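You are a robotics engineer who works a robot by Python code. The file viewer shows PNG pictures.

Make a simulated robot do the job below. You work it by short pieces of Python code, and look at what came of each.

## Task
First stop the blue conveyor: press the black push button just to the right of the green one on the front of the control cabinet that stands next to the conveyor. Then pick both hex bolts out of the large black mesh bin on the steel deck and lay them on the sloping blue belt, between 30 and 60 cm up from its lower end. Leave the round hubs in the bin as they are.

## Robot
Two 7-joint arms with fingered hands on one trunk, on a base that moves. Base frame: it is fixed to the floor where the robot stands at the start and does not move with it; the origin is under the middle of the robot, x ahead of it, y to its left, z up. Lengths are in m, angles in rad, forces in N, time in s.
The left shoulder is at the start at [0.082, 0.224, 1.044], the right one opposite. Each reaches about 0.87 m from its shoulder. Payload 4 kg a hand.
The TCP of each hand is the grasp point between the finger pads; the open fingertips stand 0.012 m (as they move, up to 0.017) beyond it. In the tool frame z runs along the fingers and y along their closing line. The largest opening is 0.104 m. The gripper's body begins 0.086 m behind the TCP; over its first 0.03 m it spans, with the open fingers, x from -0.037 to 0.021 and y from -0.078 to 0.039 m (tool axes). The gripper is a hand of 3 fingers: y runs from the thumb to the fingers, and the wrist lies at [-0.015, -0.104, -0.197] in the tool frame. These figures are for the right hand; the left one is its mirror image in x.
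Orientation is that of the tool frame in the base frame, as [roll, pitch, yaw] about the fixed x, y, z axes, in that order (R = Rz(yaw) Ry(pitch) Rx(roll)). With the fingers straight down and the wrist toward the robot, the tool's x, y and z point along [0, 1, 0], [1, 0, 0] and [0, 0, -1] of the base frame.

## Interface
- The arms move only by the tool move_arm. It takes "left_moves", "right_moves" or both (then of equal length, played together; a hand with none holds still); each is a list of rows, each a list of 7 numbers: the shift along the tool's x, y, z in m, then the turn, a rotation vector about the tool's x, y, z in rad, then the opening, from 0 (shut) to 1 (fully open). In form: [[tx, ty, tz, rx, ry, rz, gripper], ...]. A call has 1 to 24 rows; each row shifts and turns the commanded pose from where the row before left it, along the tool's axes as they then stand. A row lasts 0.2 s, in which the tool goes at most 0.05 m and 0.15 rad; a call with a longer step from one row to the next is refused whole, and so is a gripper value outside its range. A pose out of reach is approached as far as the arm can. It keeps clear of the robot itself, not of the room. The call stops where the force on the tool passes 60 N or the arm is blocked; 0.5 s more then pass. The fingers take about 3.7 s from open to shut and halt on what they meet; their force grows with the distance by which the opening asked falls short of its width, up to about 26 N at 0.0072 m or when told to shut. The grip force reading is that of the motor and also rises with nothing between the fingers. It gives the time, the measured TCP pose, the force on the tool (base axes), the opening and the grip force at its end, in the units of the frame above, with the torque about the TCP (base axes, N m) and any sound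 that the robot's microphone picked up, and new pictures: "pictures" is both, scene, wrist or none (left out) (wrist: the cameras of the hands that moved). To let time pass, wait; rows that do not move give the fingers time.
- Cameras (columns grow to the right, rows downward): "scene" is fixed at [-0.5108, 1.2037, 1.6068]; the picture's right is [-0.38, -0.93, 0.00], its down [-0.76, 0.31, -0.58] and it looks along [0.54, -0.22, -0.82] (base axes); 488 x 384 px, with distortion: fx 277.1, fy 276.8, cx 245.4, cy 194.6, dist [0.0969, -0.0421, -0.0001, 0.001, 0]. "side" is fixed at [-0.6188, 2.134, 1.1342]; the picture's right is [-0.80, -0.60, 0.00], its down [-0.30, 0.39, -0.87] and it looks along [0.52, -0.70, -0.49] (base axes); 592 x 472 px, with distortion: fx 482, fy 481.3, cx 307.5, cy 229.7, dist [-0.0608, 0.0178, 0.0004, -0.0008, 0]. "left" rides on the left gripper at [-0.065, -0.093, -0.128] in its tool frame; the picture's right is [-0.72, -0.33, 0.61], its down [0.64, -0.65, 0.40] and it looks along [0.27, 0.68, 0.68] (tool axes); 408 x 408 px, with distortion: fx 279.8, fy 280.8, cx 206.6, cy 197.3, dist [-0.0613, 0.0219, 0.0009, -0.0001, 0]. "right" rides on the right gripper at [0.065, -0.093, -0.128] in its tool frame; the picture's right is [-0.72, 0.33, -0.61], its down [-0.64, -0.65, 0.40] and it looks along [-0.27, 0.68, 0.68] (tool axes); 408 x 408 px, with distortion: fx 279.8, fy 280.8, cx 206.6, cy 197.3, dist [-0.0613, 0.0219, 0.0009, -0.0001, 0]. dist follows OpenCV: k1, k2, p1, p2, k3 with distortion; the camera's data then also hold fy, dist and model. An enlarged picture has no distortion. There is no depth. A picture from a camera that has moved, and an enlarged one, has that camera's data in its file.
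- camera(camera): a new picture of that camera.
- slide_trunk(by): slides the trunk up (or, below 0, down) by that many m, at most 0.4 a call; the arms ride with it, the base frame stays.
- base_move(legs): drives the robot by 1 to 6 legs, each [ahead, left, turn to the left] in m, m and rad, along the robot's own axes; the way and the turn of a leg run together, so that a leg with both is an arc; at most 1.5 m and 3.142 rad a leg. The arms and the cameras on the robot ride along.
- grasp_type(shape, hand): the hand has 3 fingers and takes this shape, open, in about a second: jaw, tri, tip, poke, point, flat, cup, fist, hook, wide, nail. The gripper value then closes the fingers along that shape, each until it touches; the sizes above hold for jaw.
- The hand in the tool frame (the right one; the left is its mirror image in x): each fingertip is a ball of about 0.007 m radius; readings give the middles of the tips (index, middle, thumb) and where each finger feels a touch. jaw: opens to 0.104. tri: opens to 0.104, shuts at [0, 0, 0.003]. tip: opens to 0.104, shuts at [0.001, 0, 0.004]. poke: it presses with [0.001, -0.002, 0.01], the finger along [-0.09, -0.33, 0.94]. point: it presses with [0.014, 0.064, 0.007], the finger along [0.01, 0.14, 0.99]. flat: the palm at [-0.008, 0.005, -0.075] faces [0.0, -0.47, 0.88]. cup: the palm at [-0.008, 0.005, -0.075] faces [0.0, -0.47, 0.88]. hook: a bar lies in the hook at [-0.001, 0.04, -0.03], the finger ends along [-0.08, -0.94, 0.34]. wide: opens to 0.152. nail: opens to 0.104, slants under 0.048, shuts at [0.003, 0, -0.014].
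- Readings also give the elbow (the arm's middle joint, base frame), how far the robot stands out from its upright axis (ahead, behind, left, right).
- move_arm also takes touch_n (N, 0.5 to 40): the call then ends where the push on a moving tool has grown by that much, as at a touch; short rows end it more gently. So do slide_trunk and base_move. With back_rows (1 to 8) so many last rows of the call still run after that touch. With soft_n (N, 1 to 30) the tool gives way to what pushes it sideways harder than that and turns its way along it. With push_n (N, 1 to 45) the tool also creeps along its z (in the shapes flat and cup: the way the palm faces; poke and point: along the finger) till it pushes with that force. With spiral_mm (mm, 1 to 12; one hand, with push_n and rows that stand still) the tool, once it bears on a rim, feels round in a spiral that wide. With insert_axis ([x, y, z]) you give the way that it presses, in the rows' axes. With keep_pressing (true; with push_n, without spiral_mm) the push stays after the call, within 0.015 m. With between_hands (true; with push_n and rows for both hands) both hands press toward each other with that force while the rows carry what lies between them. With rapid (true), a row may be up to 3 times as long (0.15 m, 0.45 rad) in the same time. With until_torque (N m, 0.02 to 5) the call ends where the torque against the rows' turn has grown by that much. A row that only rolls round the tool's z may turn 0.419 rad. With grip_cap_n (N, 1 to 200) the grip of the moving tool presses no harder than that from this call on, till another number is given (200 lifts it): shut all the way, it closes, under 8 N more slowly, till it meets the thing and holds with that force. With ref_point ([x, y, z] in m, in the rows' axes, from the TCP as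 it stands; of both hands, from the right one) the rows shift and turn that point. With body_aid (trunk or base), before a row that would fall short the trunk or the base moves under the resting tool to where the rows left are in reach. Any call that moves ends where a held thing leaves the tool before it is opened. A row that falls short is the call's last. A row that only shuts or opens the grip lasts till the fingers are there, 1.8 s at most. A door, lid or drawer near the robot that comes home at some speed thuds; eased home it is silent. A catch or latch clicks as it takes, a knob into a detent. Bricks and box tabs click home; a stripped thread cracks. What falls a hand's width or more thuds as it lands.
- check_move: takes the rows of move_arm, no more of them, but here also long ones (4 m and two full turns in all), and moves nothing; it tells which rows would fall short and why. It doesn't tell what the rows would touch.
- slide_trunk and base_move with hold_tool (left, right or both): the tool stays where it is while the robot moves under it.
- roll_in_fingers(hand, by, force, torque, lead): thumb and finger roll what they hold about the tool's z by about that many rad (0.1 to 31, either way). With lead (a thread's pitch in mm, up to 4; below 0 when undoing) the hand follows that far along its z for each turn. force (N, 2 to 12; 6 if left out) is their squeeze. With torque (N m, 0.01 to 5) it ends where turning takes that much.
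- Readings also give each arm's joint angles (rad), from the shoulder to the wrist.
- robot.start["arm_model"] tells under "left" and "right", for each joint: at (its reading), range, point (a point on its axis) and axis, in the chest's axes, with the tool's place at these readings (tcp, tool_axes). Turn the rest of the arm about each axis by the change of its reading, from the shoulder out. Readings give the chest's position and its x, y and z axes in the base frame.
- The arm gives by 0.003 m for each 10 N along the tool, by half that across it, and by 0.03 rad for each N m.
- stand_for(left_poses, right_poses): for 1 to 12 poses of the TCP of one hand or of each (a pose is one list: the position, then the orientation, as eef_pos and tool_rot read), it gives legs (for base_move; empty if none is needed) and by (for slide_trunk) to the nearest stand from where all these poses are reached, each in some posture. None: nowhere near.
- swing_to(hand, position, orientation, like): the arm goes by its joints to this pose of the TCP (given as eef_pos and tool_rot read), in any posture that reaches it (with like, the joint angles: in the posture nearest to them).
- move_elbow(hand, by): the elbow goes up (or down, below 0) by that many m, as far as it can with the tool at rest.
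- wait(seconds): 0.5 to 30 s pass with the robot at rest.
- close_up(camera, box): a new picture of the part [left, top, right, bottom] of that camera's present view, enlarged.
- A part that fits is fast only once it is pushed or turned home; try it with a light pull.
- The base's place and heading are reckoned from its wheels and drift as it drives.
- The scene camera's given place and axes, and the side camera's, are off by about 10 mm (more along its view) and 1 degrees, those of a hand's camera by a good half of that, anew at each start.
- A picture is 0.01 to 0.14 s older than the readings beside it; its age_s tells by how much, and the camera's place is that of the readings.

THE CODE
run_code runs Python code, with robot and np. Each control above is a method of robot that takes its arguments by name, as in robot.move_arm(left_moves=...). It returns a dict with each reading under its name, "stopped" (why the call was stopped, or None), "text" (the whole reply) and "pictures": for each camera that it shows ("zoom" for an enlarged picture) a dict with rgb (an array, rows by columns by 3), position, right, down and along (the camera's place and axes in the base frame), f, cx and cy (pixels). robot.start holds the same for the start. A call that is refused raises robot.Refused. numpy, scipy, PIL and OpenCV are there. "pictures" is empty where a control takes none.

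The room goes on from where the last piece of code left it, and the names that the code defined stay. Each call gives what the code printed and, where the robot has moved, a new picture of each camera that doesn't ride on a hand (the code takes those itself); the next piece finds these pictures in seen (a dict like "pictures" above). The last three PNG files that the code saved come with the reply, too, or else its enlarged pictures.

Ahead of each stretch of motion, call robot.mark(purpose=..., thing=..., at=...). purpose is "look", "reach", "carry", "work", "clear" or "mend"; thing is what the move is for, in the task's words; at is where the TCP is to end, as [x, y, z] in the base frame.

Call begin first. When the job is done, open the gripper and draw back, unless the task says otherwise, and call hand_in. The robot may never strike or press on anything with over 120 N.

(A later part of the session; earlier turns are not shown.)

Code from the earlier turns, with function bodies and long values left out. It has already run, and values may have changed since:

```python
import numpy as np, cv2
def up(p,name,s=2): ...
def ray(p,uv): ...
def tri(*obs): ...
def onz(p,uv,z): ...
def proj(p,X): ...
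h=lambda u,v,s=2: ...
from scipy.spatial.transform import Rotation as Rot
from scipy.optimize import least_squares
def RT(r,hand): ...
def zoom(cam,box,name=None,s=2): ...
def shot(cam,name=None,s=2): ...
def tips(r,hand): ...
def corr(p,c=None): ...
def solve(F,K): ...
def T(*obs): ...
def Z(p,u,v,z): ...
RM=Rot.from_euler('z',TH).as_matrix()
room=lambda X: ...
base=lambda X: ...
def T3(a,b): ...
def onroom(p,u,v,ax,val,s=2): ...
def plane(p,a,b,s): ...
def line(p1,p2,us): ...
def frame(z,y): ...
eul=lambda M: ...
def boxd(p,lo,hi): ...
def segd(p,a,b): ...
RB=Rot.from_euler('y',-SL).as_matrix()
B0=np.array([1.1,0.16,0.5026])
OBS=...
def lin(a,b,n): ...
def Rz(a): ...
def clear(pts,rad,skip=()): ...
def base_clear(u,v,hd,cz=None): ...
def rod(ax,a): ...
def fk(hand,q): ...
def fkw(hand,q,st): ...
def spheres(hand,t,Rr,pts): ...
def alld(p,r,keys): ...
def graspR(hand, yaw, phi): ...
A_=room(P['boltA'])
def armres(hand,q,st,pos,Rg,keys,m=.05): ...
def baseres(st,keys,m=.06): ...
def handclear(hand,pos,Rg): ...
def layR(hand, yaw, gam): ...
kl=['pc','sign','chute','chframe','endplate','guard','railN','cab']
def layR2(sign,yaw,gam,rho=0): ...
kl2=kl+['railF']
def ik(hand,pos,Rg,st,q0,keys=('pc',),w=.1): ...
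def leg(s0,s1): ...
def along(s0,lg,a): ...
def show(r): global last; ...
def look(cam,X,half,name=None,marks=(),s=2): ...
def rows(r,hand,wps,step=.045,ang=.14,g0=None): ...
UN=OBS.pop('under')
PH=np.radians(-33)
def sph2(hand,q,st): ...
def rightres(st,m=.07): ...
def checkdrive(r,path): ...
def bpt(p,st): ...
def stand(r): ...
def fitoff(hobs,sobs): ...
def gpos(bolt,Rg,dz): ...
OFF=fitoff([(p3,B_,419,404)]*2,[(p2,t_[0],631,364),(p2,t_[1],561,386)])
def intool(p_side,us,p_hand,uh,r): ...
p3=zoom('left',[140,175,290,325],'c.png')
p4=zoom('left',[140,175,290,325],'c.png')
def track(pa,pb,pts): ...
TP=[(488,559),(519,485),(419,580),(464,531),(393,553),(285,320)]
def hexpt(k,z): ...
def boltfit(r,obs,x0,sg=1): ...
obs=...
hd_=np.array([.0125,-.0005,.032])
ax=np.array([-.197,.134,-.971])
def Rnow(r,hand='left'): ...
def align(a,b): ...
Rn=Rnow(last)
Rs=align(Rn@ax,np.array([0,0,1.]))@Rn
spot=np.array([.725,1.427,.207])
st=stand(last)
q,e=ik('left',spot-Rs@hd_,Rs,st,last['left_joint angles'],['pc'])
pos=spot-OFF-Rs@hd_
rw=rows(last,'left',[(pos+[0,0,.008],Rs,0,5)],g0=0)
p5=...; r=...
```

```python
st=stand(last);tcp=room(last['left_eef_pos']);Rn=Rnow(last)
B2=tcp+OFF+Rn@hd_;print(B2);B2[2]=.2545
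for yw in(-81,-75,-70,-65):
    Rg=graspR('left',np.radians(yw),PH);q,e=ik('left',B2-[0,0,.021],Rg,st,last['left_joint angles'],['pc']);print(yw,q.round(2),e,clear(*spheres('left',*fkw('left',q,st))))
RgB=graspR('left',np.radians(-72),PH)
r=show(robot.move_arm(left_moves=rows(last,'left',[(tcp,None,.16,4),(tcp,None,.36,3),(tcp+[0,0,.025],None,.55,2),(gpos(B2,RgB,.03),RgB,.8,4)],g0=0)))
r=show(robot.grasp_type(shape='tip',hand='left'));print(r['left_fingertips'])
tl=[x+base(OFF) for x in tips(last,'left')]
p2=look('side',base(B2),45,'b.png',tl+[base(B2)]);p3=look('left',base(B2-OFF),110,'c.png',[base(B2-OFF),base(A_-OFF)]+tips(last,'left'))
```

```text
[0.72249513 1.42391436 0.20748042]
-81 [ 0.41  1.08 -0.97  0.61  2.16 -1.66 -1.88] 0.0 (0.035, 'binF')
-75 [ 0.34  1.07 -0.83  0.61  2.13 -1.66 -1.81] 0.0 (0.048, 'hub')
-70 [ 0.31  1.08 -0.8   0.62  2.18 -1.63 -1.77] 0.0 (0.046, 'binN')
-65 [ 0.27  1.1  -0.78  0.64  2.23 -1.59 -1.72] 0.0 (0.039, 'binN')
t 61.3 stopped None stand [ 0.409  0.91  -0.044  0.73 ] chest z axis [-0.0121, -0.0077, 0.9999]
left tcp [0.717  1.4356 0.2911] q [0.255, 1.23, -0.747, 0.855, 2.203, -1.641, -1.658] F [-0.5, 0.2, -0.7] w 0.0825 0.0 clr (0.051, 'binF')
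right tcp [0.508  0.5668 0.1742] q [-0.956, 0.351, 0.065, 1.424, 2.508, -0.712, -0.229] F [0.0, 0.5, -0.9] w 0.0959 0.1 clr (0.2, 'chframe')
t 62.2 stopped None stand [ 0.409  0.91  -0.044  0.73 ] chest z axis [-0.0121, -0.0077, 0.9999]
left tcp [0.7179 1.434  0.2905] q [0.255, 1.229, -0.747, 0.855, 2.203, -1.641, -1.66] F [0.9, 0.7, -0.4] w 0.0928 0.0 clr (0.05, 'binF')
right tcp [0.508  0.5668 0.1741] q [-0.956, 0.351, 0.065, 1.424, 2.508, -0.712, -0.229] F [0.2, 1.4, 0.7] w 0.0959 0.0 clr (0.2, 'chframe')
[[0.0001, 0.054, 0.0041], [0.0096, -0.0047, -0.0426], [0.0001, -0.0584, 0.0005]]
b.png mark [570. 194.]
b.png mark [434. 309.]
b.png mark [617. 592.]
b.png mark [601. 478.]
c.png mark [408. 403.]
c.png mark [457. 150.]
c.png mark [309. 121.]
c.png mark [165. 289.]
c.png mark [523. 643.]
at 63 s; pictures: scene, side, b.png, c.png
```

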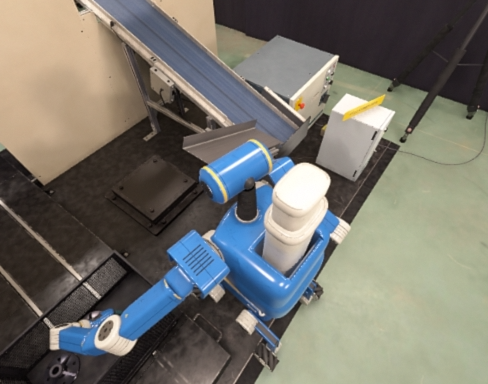

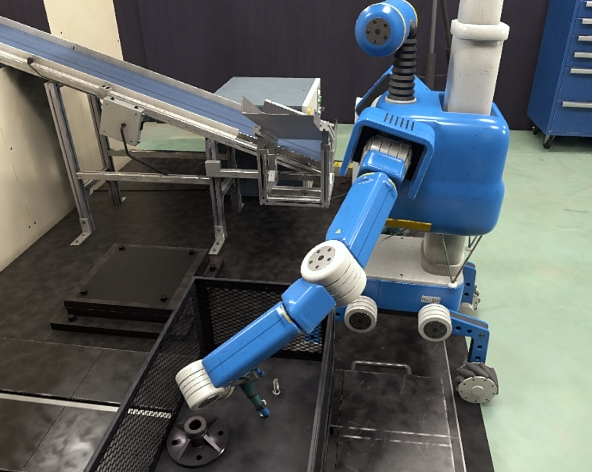

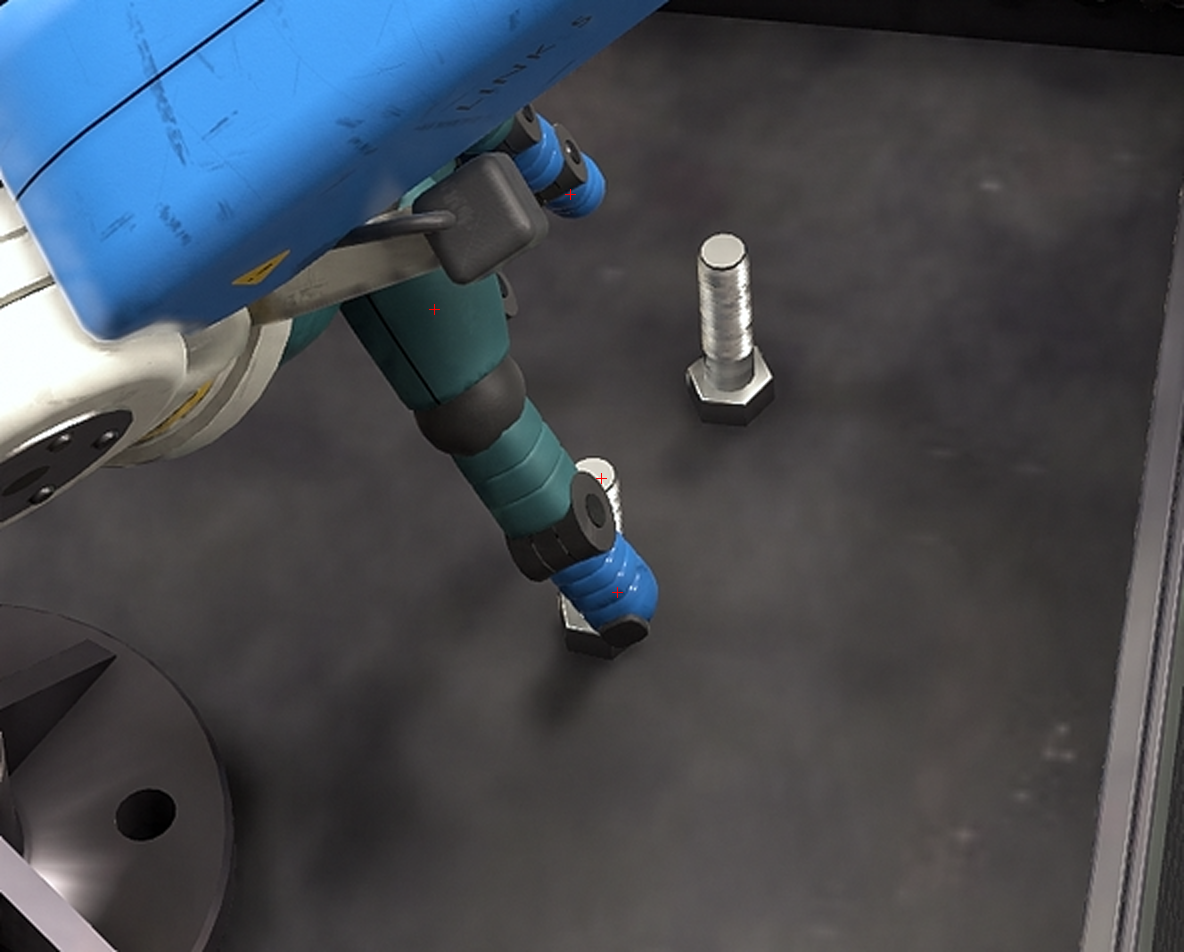

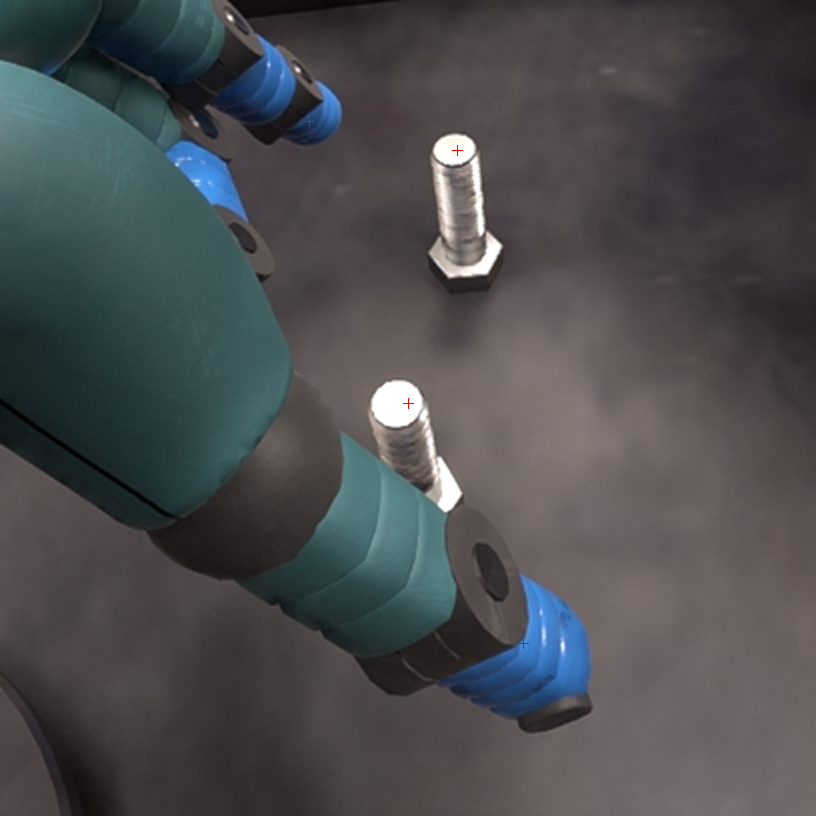

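```python
B2=onroom(p3,397,404,2,.2545-OFF[2])+OFF;print(B2,onroom(p2,593,475,2,.2545))
GC=np.array([-.0003,0,.003])
g=gpos(B2,RgB,-.022)
robot.mark(purpose='reach',thing='first hex bolt in the black mesh bin',at=[float(x) for x in base(g)])
r=show(robot.move_arm(left_moves=rows(last,'left',[(gpos(B2,RgB,.016),RgB,.5,9),(g,RgB,.26,5)],g0=1),grip_cap_n=8))
print(r['left_fingertips'],r.get('left_touch'))
tl=[x+base(OFF) for x in tips(last,'left')]
p2=look('side',base(B2),35,'b.png',tl+[base(B2)]);p3=look('left',base(B2-OFF-[0,0,.02]),75,'c.png',[base(B2-OFF),base(B2-OFF-[0,0,.04])]+tips(last,'left'))
print('bolt in tool',Rnow(last).T@(B2-OFF-[0,0,.022]-room(last['left_eef_pos'])))
```

```text
[0.72457999 1.42403919 0.25452722] [0.7243 1.4232 0.2545]
t 67.0 stopped None stand [ 0.409  0.91  -0.044  0.73 ] chest z axis [-0.0118, -0.0077, 0.9999]
left tcp [0.72   1.4338 0.237 ] q [0.379, 1.016, -0.799, 0.478, 2.098, -1.698, -1.826] F [0.0, -0.7, -0.5] w 0.0231 0.1 clr (0.043, 'hub')
right tcp [0.508  0.5668 0.1741] q [-0.956, 0.351, 0.066, 1.424, 2.508, -0.712, -0.229] F [0.3, 0.5, 0.5] w 0.0959 0.0 clr (0.2, 'chframe')
[[-0.0008, 0.0188, 0.0036], [0.009, -0.0039, -0.047], [0.0001, -0.0185, 0.0036]] None
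b.png mark [599. 478.]
b.png mark [390. 468.]
b.png mark [619. 656.]
b.png mark [596. 479.]
c.png mark [393. 302.]
c.png mark [430. 494.]
c.png mark [375. 295.]
c.png mark [ 51. 354.]
c.png mark [477. 545.]
bolt in tool [0.00057958 0.0001776  0.00332303]
at 67 s; pictures: scene, side, b.png, c.png
```

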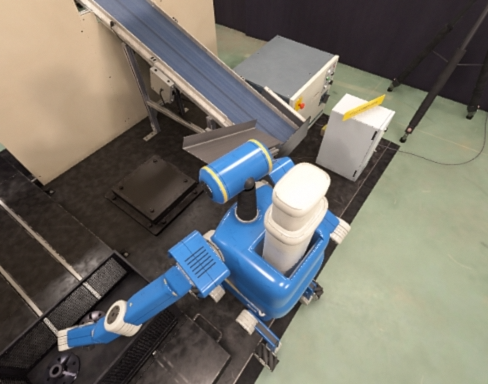

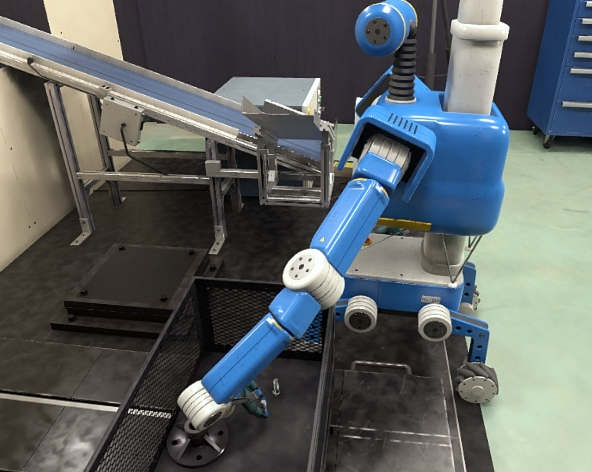

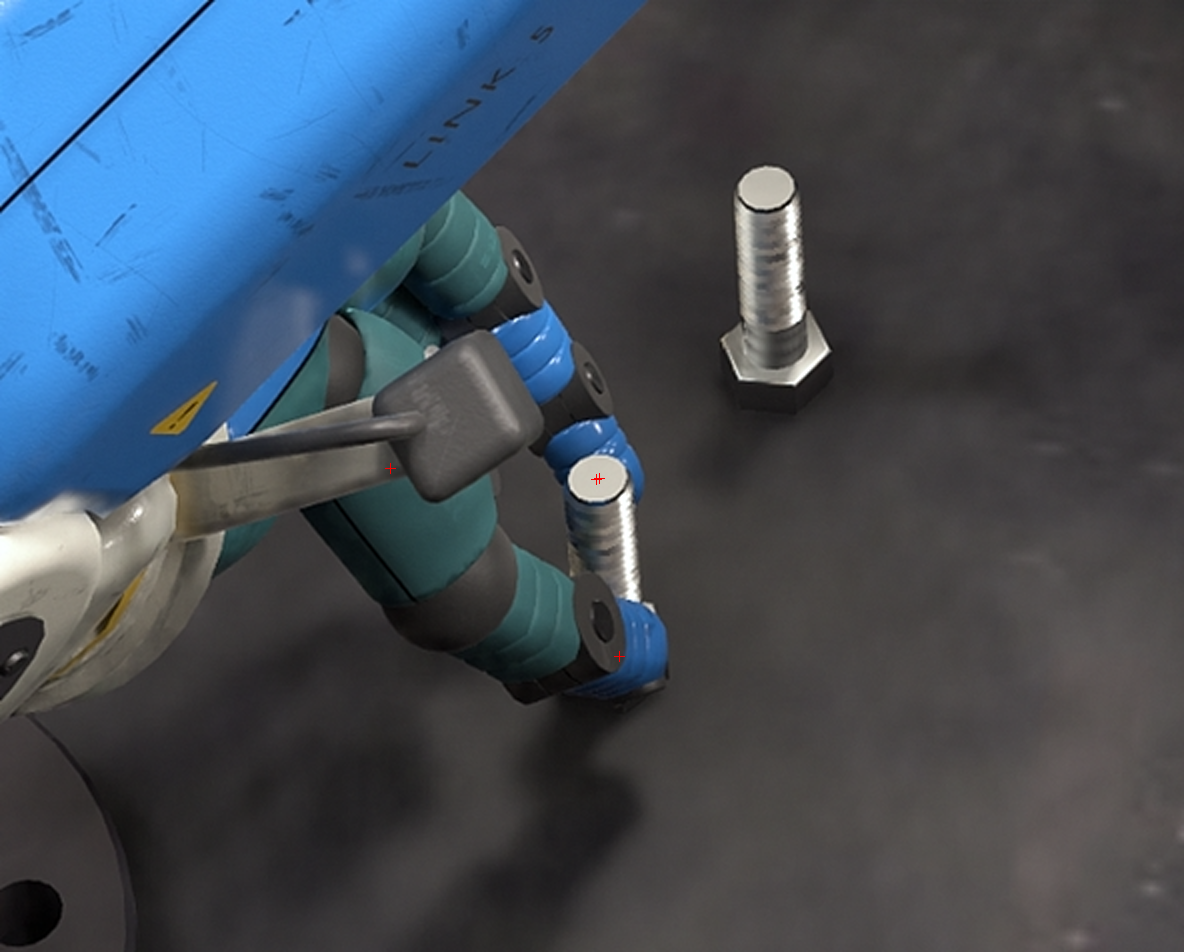

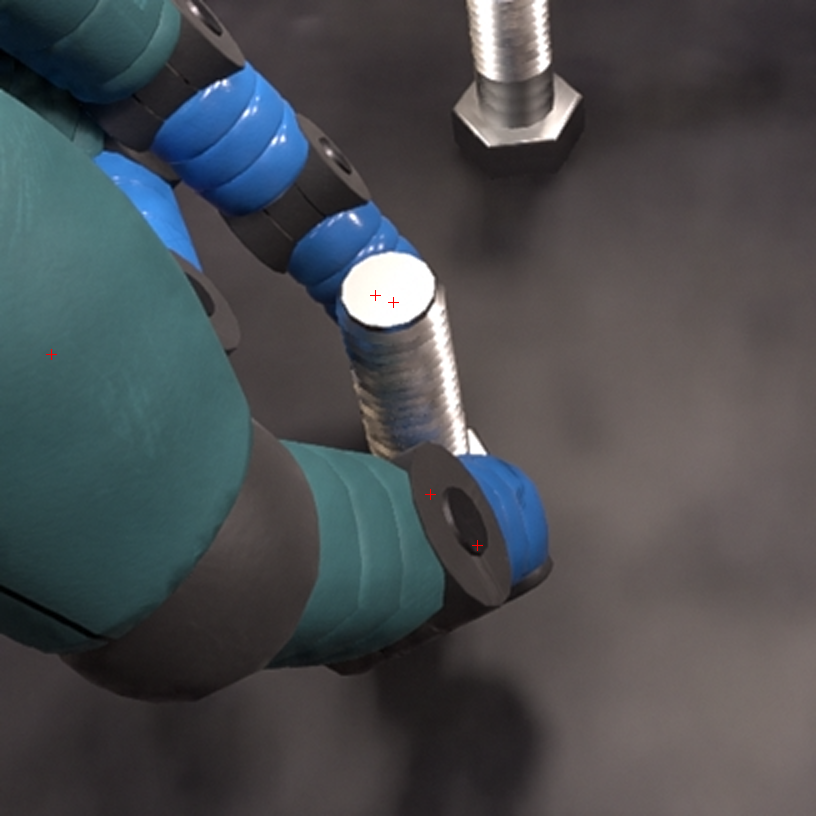

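```python
rw=[[.0005,.0008,0,0,0,0,.2],[.0005,.0007,0,0,0,0,.14],[0,0,0,0,0,0,0],[0,0,0,0,0,0,0],[0,0,0,0,0,0,0]]
r=show(robot.move_arm(left_moves=rw,grip_cap_n=8));print(r['left_fingertips'],r.get('left_touch'))
p4=zoom('left',[140,160,290,310],'a.png')
if r['left_grip_width']>.007:
    robot.mark(purpose='carry',thing='first hex bolt, to the blue belt',at=[float(x) for x in base(B0+RB@[.06,-.02,.02])])
    tcp=room(last['left_eef_pos'])
    r=show(robot.move_arm(left_moves=rows(last,'left',[(tcp+[0,0,.02],None,0,2),(tcp+[0,0,.055],None,0,2)],g0=0)));print(r['left_fingertips'],r.get('left_touch'))
    p5=zoom('left',[140,160,290,310],'c.png');p2=look('side',np.array(last['left_eef_pos'])+base(OFF),35,'b.png')
```

```text
t 69.3 stopped None stand [ 0.409  0.91  -0.044  0.73 ] chest z axis [-0.0119, -0.0078, 0.9999]
left tcp [0.7195 1.4338 0.2364] q [0.38, 1.012, -0.798, 0.475, 2.096, -1.696, -1.826] F [0.1, -0.3, 0.1] w 0.0088 3.6 clr (0.042, 'hub')
right tcp [0.508  0.5668 0.1741] q [-0.956, 0.351, 0.066, 1.424, 2.508, -0.712, -0.229] F [-0.1, -0.6, -0.7] w 0.0959 0.0 clr (0.2, 'chframe')
[[-0.0008, 0.0105, 0.0033], [0.0093, -0.0042, -0.0553], [-0.0004, -0.012, 0.0037]] [[-0.0004, 0.0057, 0.0027], None, [0.0018, -0.0061, 0.0014]]
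t 70.6 stopped None stand [ 0.409  0.91  -0.044  0.73 ] chest z axis [-0.012, -0.0075, 0.9999]
left tcp [0.7212 1.4322 0.2904] q [0.278, 1.222, -0.77, 0.841, 2.208, -1.644, -1.658] F [0.2, -0.3, 0.0] w 0.0083 3.4 clr (0.045, 'binF')
right tcp [0.5079 0.5667 0.1741] q [-0.955, 0.351, 0.066, 1.421, 2.51, -0.712, -0.23] F [0.9, 0.6, -0.1] w 0.0959 0.1 clr (0.2, 'chframe')
[[-0.0008, 0.0105, 0.0033], [0.0093, -0.0042, -0.0553], [-0.0004, -0.012, 0.0037]] [[0.0, 0.0062, 0.0036], None, [0.0002, -0.005, 0.0022]]
at 71 s; pictures: scene, side, a.png, c.png, b.png
```

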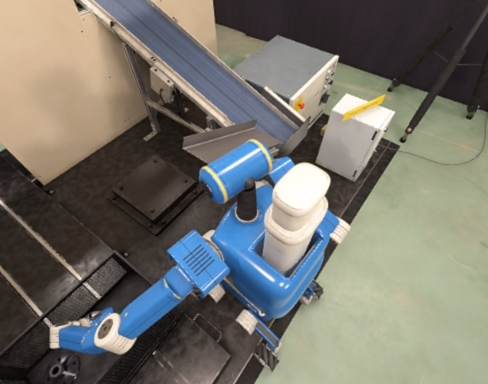

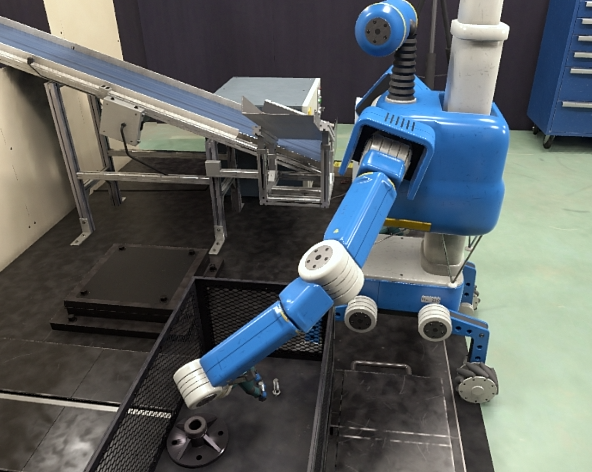

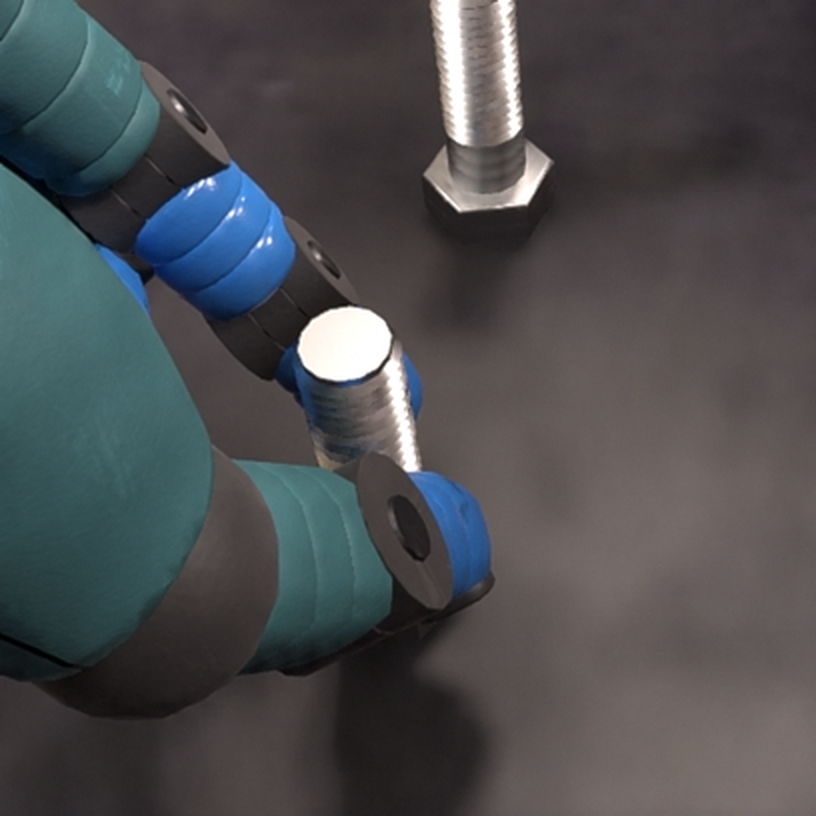

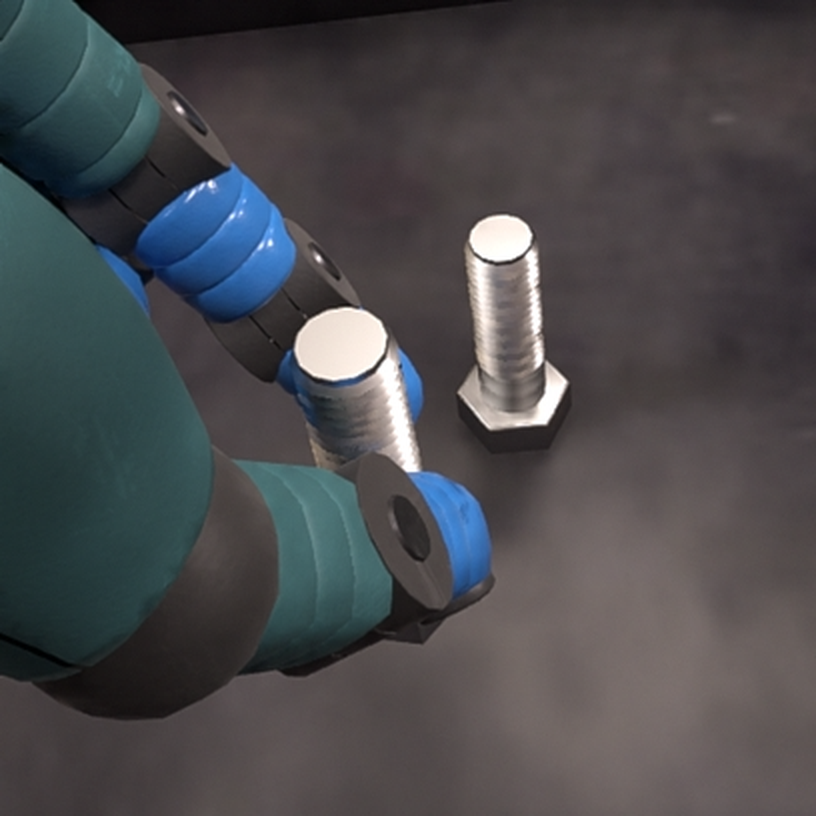

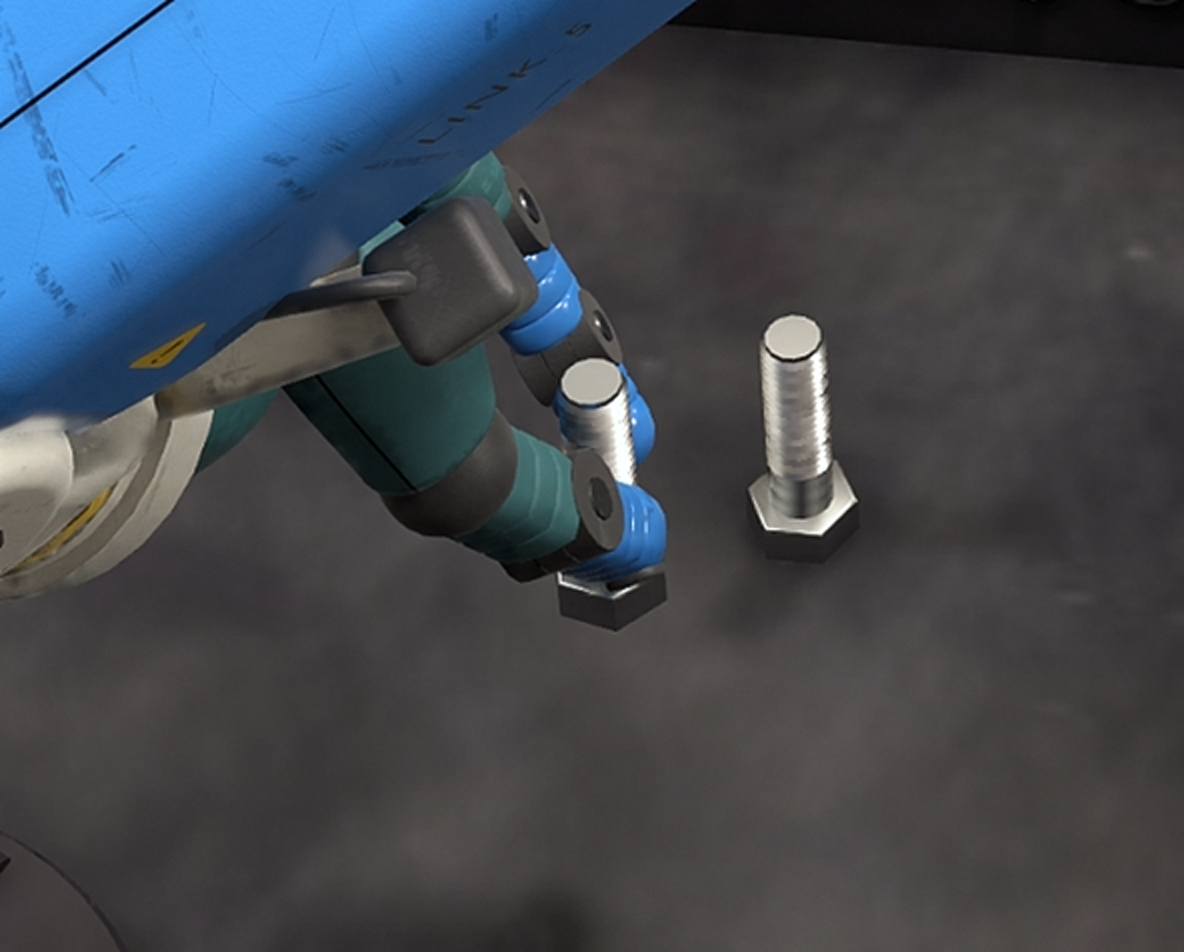

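```python
OBS['under']=UN
def planlay(s_,v_,yaw,gam,rho=.1,q0=[1.45,.87,-2.1,.88,1.5,.13,-.63]):
    Rg=layR2(-1,np.radians(yaw),np.radians(gam),rho);pos=B0+RB@[s_,v_,.011]
    f=lambda x:np.r_[armres('left',x[:7],x[7:11],pos,Rg,kl2),baseres(x[7:11],kl+['under'],.07),rightres(x[7:11]),(x[7:10]-[.4,.85,.1])*.3,(x[10]-.85)*2,max(0,-1.9-x[2])*1.5]
    s=least_squares(f,np.r_[q0,.26,.3,-.7,.85],max_nfev=60);x=s.x;p,r_=spheres('left',*fkw('left',x[:7],x[7:]))
    print(s_,v_,yaw,gam,round(s.cost,2),x[:7].round(2),x[7:].round(2),clear(p,r_,skip=['belt']),clear(p,r_),base_clear(*x[7:]));return x,pos,Rg
for gam in(50,57):
  for s_,v_ in[(.045,-.07),(.06,0)]:
    for yaw in(0,-10): planlay(s_,v_,yaw,gam)
_=OBS.pop('under')
```

```text
0.045 -0.07 0 50 0.68 [ 1.06  1.26 -1.69  0.88  1.55  0.08 -0.84] [ 0.18  0.22 -0.9   0.82] (0.019, 'railF') (0.015, 'belt') (0.07, 'pc')
0.045 -0.07 -10 50 0.45 [ 1.21  1.09 -1.91  0.88  1.57  0.11 -0.84] [ 0.22  0.31 -0.87  0.85] (0.023, 'railF') (0.015, 'belt') (0.07, 'pc')
0.06 0 0 50 0.13 [ 0.8   1.39 -1.93  1.19  2.31  0.59 -1.36] [ 0.29  0.29 -1.1   0.96] (0.048, 'chframe') (0.015, 'belt') (0.07, 'pc')
0.06 0 -10 50 0.28 [ 0.8   1.72 -1.91  1.48  2.05  0.54 -1.3 ] [ 0.31  0.28 -1.18  0.89] (0.031, 'railN') (0.015, 'belt') (0.07, 'pc')
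0.045 -0.07 0 57 0.61 [ 1.36  0.84 -1.9   0.89  0.73 -0.15  0.18] [ 0.26  0.31 -0.67  0.83] (0.019, 'railF') (0.018, 'belt') (0.07, 'under')
0.045 -0.07 -10 57 0.44 [ 1.32  0.9  -1.92  0.87 -0.74  0.05  1.53] [ 0.26  0.31 -0.72  0.85] (0.023, 'railF') (0.018, 'belt') (0.07, 'pc')
0.06 0 0 57 0.09 [ 1.11  1.2  -1.93  1.09  2.52  0.24 -1.59] [ 0.27  0.32 -0.89  0.92] (0.048, 'chframe') (0.018, 'belt') (0.07, 'pc')
0.06 0 -10 57 0.08 [ 1.18  1.14 -1.92  1.    1.36  0.11 -0.6 ] [ 0.27  0.32 -0.82  0.89] (0.045, 'railN') (0.018, 'belt') (0.07, 'under')
at 71 s; pictures: none, as the robot has not moved
```

```python
def planlay(s_,v_,yaw,gam,sg,rho=.1):
    OBS['under']=UN
    Rg=layR2(-1,np.radians(yaw),np.radians(gam),rho);pos=B0+RB@[s_,v_,.011]
    f=lambda x:np.r_[armres('left',x[:7],x[7:11],pos,Rg,kl),baseres(x[7:11],kl+['under'],.08),rightres(x[7:11]),(x[7:10]-[.4,.85,.1])*.3,(x[10]-.88)*2,max(0,-2.0-x[2])*1.5,max(0,.3-sg*x[5])*3]
    s=least_squares(f,np.r_[[1.1,1.2,-1.9,1.0,2.2,.3*sg,-1.4],.26,.3,-.85,.88],max_nfev=60);x=s.x;p,r_=spheres('left',*fkw('left',x[:7],x[7:]))
    print(s_,v_,yaw,gam,round(s.cost,2),x[:7].round(2),x[7:].round(2),clear(p,r_,skip=['belt']),base_clear(*x[7:]));OBS.pop('under');return x,pos,Rg
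LP={}
for i,(s_,v_) in enumerate([(.055,-.06),(.06,.005)]):
    for sg in(1,-1): LP[i,sg]=planlay(s_,v_,-4,54,sg)
x,pos,Rg=LP[0,1];stL=list(x[7:])
qpl,e=ik('left',pos+[0,0,.05],Rg,stL,x[:7],kl);print(qpl.round(2),e)
st=stand(last);st[3]=1.0;qL=np.array(last['left_joint angles'])
for a in np.linspace(0,1,9):
    o=fkw('left',qL*(1-a)+qpl*a,st);print(o[0].round(2),clear(*sph2('left',qL*(1-a)+qpl*a,st)))
fake=dict(last);fake['left_joint angles']=qpl;fake['chest position']=[0,0,1.0]
checkdrive(fake,[[.27,.66,-.3],stL]);checkdrive(fake,[stL])
```

```text
0.055 -0.06 -4 54 0.09 [ 1.14  1.19 -2.01  1.06  2.49  0.29 -1.55] [ 0.27  0.32 -0.98  0.91] (0.03, 'railF') (0.08, 'under')
0.055 -0.06 -4 54 0.08 [ 1.11  1.25 -1.71  1.09  0.24 -0.28  0.57] [ 0.28  0.43 -1.08  0.85] (0.03, 'railF') (0.078, 'under')
0.06 0.005 -4 54 0.11 [ 1.01  1.41 -2.01  1.2   2.19  0.39 -1.27] [ 0.28  0.31 -1.05  0.92] (0.045, 'railN') (0.08, 'under')
0.06 0.005 -4 54 0.67 [ 0.01  1.1   0.01  0.43  2.54 -0.58 -2.78] [ 0.2   0.15 -1.17  0.95] (0.034, 'chframe') (0.078, 'pc')
[ 1.36  1.26 -2.24  1.19  2.56  0.3  -1.52] 0.0
[0.73 1.42 0.56] (0.158, 'binN')
[0.79 1.41 0.53] (0.12, 'binF')
[0.85 1.41 0.52] (0.074, 'binF')
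[0.91 1.4  0.52] (0.047, 'binF')
[0.96 1.41 0.53] (0.066, 'binF')
[1.01 1.42 0.54] (0.105, 'binF')
[1.05 1.44 0.58] (0.154, 'binF')
[1.08 1.46 0.62] (0.206, 'binF')
[1.11 1.49 0.67] (0.222, 'binF')
[-0.095 -0.27  -0.256] (0.074, 'handle') [(0.204, 'chute'), (0.077, 'chframe')]
[ 0.207 -0.278 -0.681] (0.08, 'pc') [(0.05, 'chute'), (0.216, 'pc')]
[ 0.174 -0.604 -0.936] (-0.019, 'chframe') [(0.063, 'railN'), (0.077, 'chframe')]
at 71 s; pictures: none, as the robot has not moved
```

```python
robot.mark(purpose='carry',thing='first hex bolt, to the blue belt',at=[float(v) for v in base(pos-OFF)])
r=show(robot.slide_trunk(by=.32));print(r['left_fingertips'],r.get('left_touch'))
p6=zoom('left',[140,160,290,310],'c.png')
qpl,e=ik('left',pos+[0,0,.03],Rg,stL,x[:7],['pc']);print(qpl.round(2),e)
st=stand(last);qL=np.array(last['left_joint angles'])
print(min(clear(*sph2('left',qL*(1-a)+qpl*a,st)) for a in np.linspace(0,1,21)))
```

```text
t 75.0 stopped None stand [ 0.409  0.91  -0.044  1.049] chest z axis [-0.0121, -0.0076, 0.9999]
left tcp [0.7208 1.4309 0.6107] q [0.3, 1.211, -0.787, 0.817, 2.21, -1.651, -1.662] F [0.5, -0.4, -0.1] w 0.0083 3.8 clr (0.208, 'binF')
right tcp [0.5071 0.5667 0.4926] q [-0.951, 0.353, 0.063, 1.429, 2.505, -0.702, -0.222] F [0.0, 0.4, -0.4] w 0.0959 0.0 clr (0.113, 'chframe')
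[[-0.0008, 0.0105, 0.0033], [0.0093, -0.0042, -0.0553], [-0.0004, -0.012, 0.0037]] [[-0.0004, 0.0055, 0.0029], None, [0.0005, -0.0059, 0.0035]]
[ 1.3   1.22 -2.22  1.15  2.51  0.31 -1.47] 0.0
(0.086, 'binF')
at 75 s; pictures: scene, side, c.png
```

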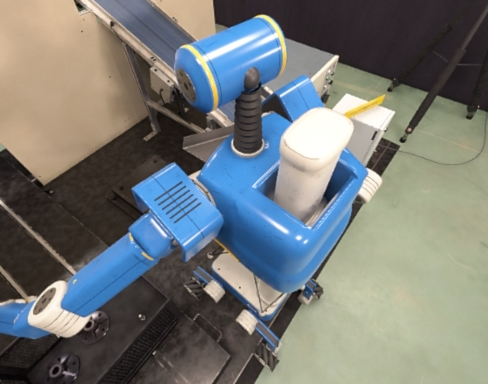

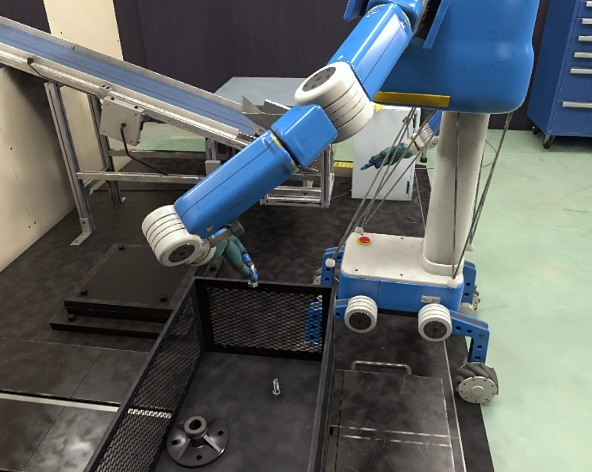

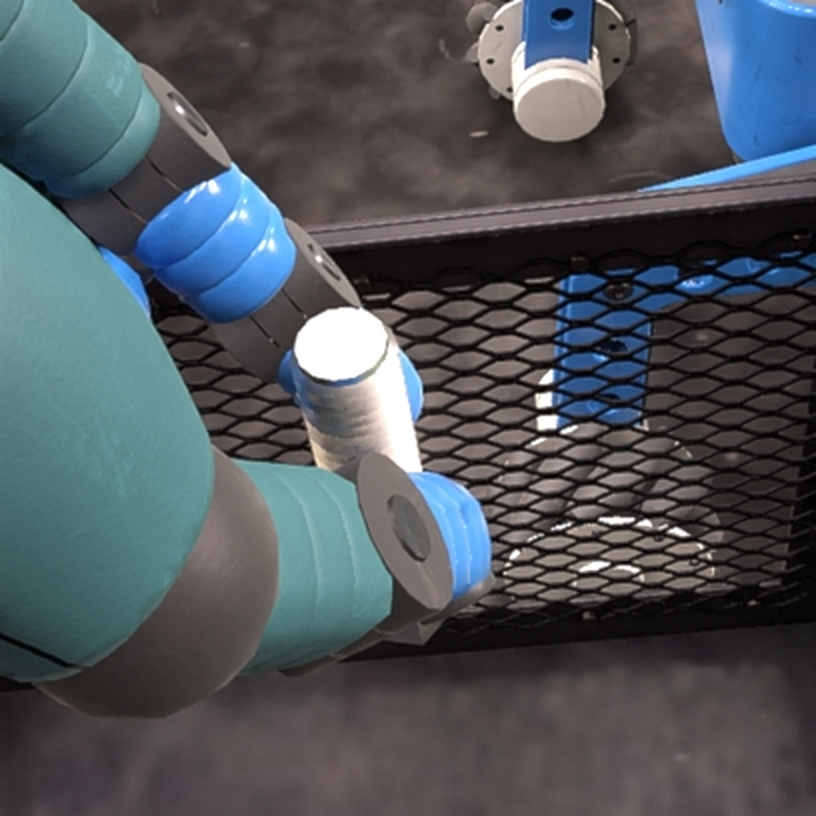

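```python
t,Rr,_=fkw('left',qpl,st)
r=show(robot.swing_to(hand='left',position=list(base(t-OFF)),orientation=list(eul(RM@Rr)),like=list(qpl)));print(r['left_fingertips'],r.get('left_touch'))
p6=zoom('left',[140,160,290,310],'c.png')
legs=checkdrive(last,[[.27,.66,-.3],stL])
```

```text
t 79.7 stopped None stand [ 0.409  0.91  -0.044  1.05 ] chest z axis [-0.0113, -0.0077, 0.9999]
left tcp [1.1003 1.495  0.7017] q [1.258, 1.176, -2.182, 1.065, 2.484, 0.274, -1.435] F [0.4, -0.7, -0.5] w 0.0075 3.2 clr (0.244, 'binF')
right tcp [0.5072 0.5667 0.493 ] q [-0.951, 0.351, 0.065, 1.429, 2.505, -0.703, -0.223] F [0.0, 0.4, 0.4] w 0.0959 0.1 clr (0.113, 'chframe')
[[-0.0011, 0.0109, 0.0036], [0.0076, -0.0041, -0.0544], [-0.0012, -0.0116, 0.0041]] [[0.0, 0.0054, 0.003], None, [0.0016, -0.0067, 0.0024]]
[-0.095 -0.27  -0.256] (0.074, 'handle') [(0.21, 'chute'), (0.072, 'chframe')]
[ 0.207 -0.278 -0.681] (0.08, 'pc') [(0.065, 'chute'), (0.211, 'pc')]
at 80 s; pictures: scene, side, c.png
```

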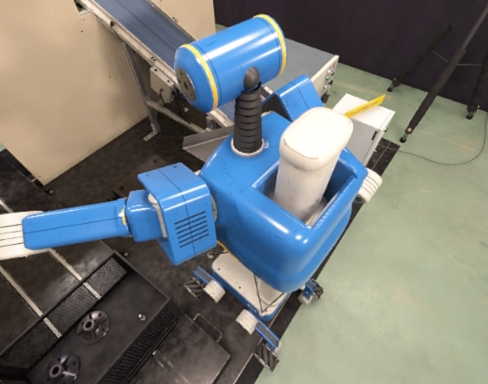

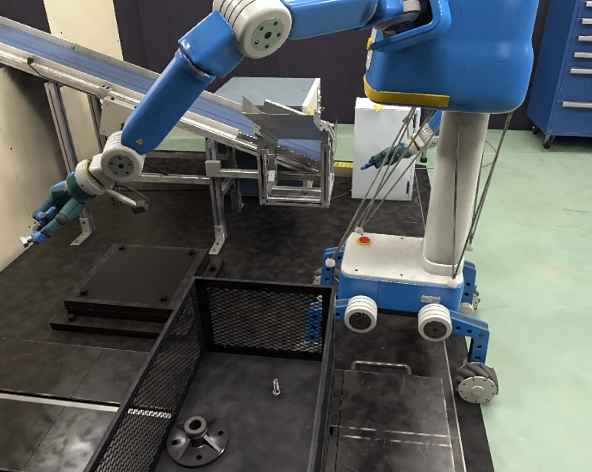

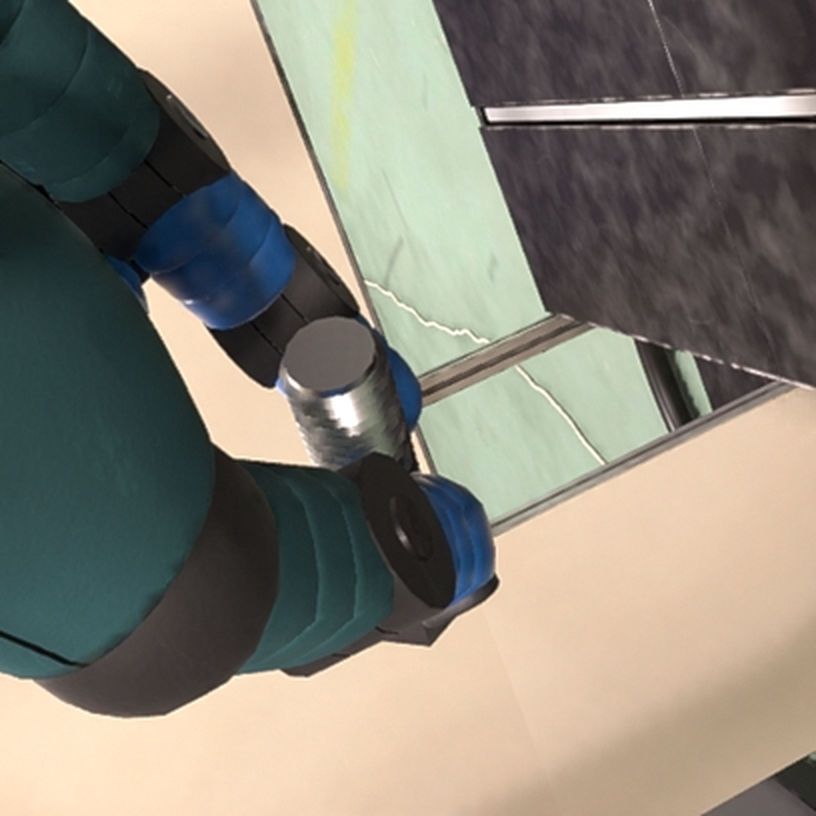

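```python
r=show(robot.base_move(legs=legs));print(r['left_fingertips'],r.get('left_touch'))
tl=[x+base(OFF) for x in tips(last,'left')];c=tl[0]
p1=look('scene',c,35,'a.png',tl);p2=look('side',c,45,'b.png',tl);p6=shot('left','c.png')
```

```text
t 84.2 stopped None stand [ 0.277  0.323 -0.988  1.051] chest z axis [-0.0126, -0.0061, 0.9999]
left tcp [1.1465 0.1041 0.7019] q [1.215, 1.183, -2.128, 1.04, 2.414, 0.258, -1.391] F [-0.3, -0.7, -0.2] w 0.007 4.0 clr (0.131, 'railF')
right tcp [0.0459 0.0434 0.4941] q [-0.965, 0.339, 0.066, 1.443, 2.501, -0.702, -0.239] F [0.7, 1.0, 1.4] w 0.0959 0.1 clr (0.291, 'pc')
[[-0.0011, 0.0109, 0.0036], [0.0076, -0.0041, -0.0544], [-0.0012, -0.0116, 0.0041]] [[-0.0002, 0.005, 0.0026], None, [0.0004, -0.0057, 0.0016]]
a.png mark [493. 388.]
a.png mark [541. 349.]
a.png mark [465. 402.]
b.png mark [604. 483.]
b.png mark [687. 388.]
b.png mark [585. 489.]
at 84 s; pictures: scene, side, a.png, b.png, c.png
```

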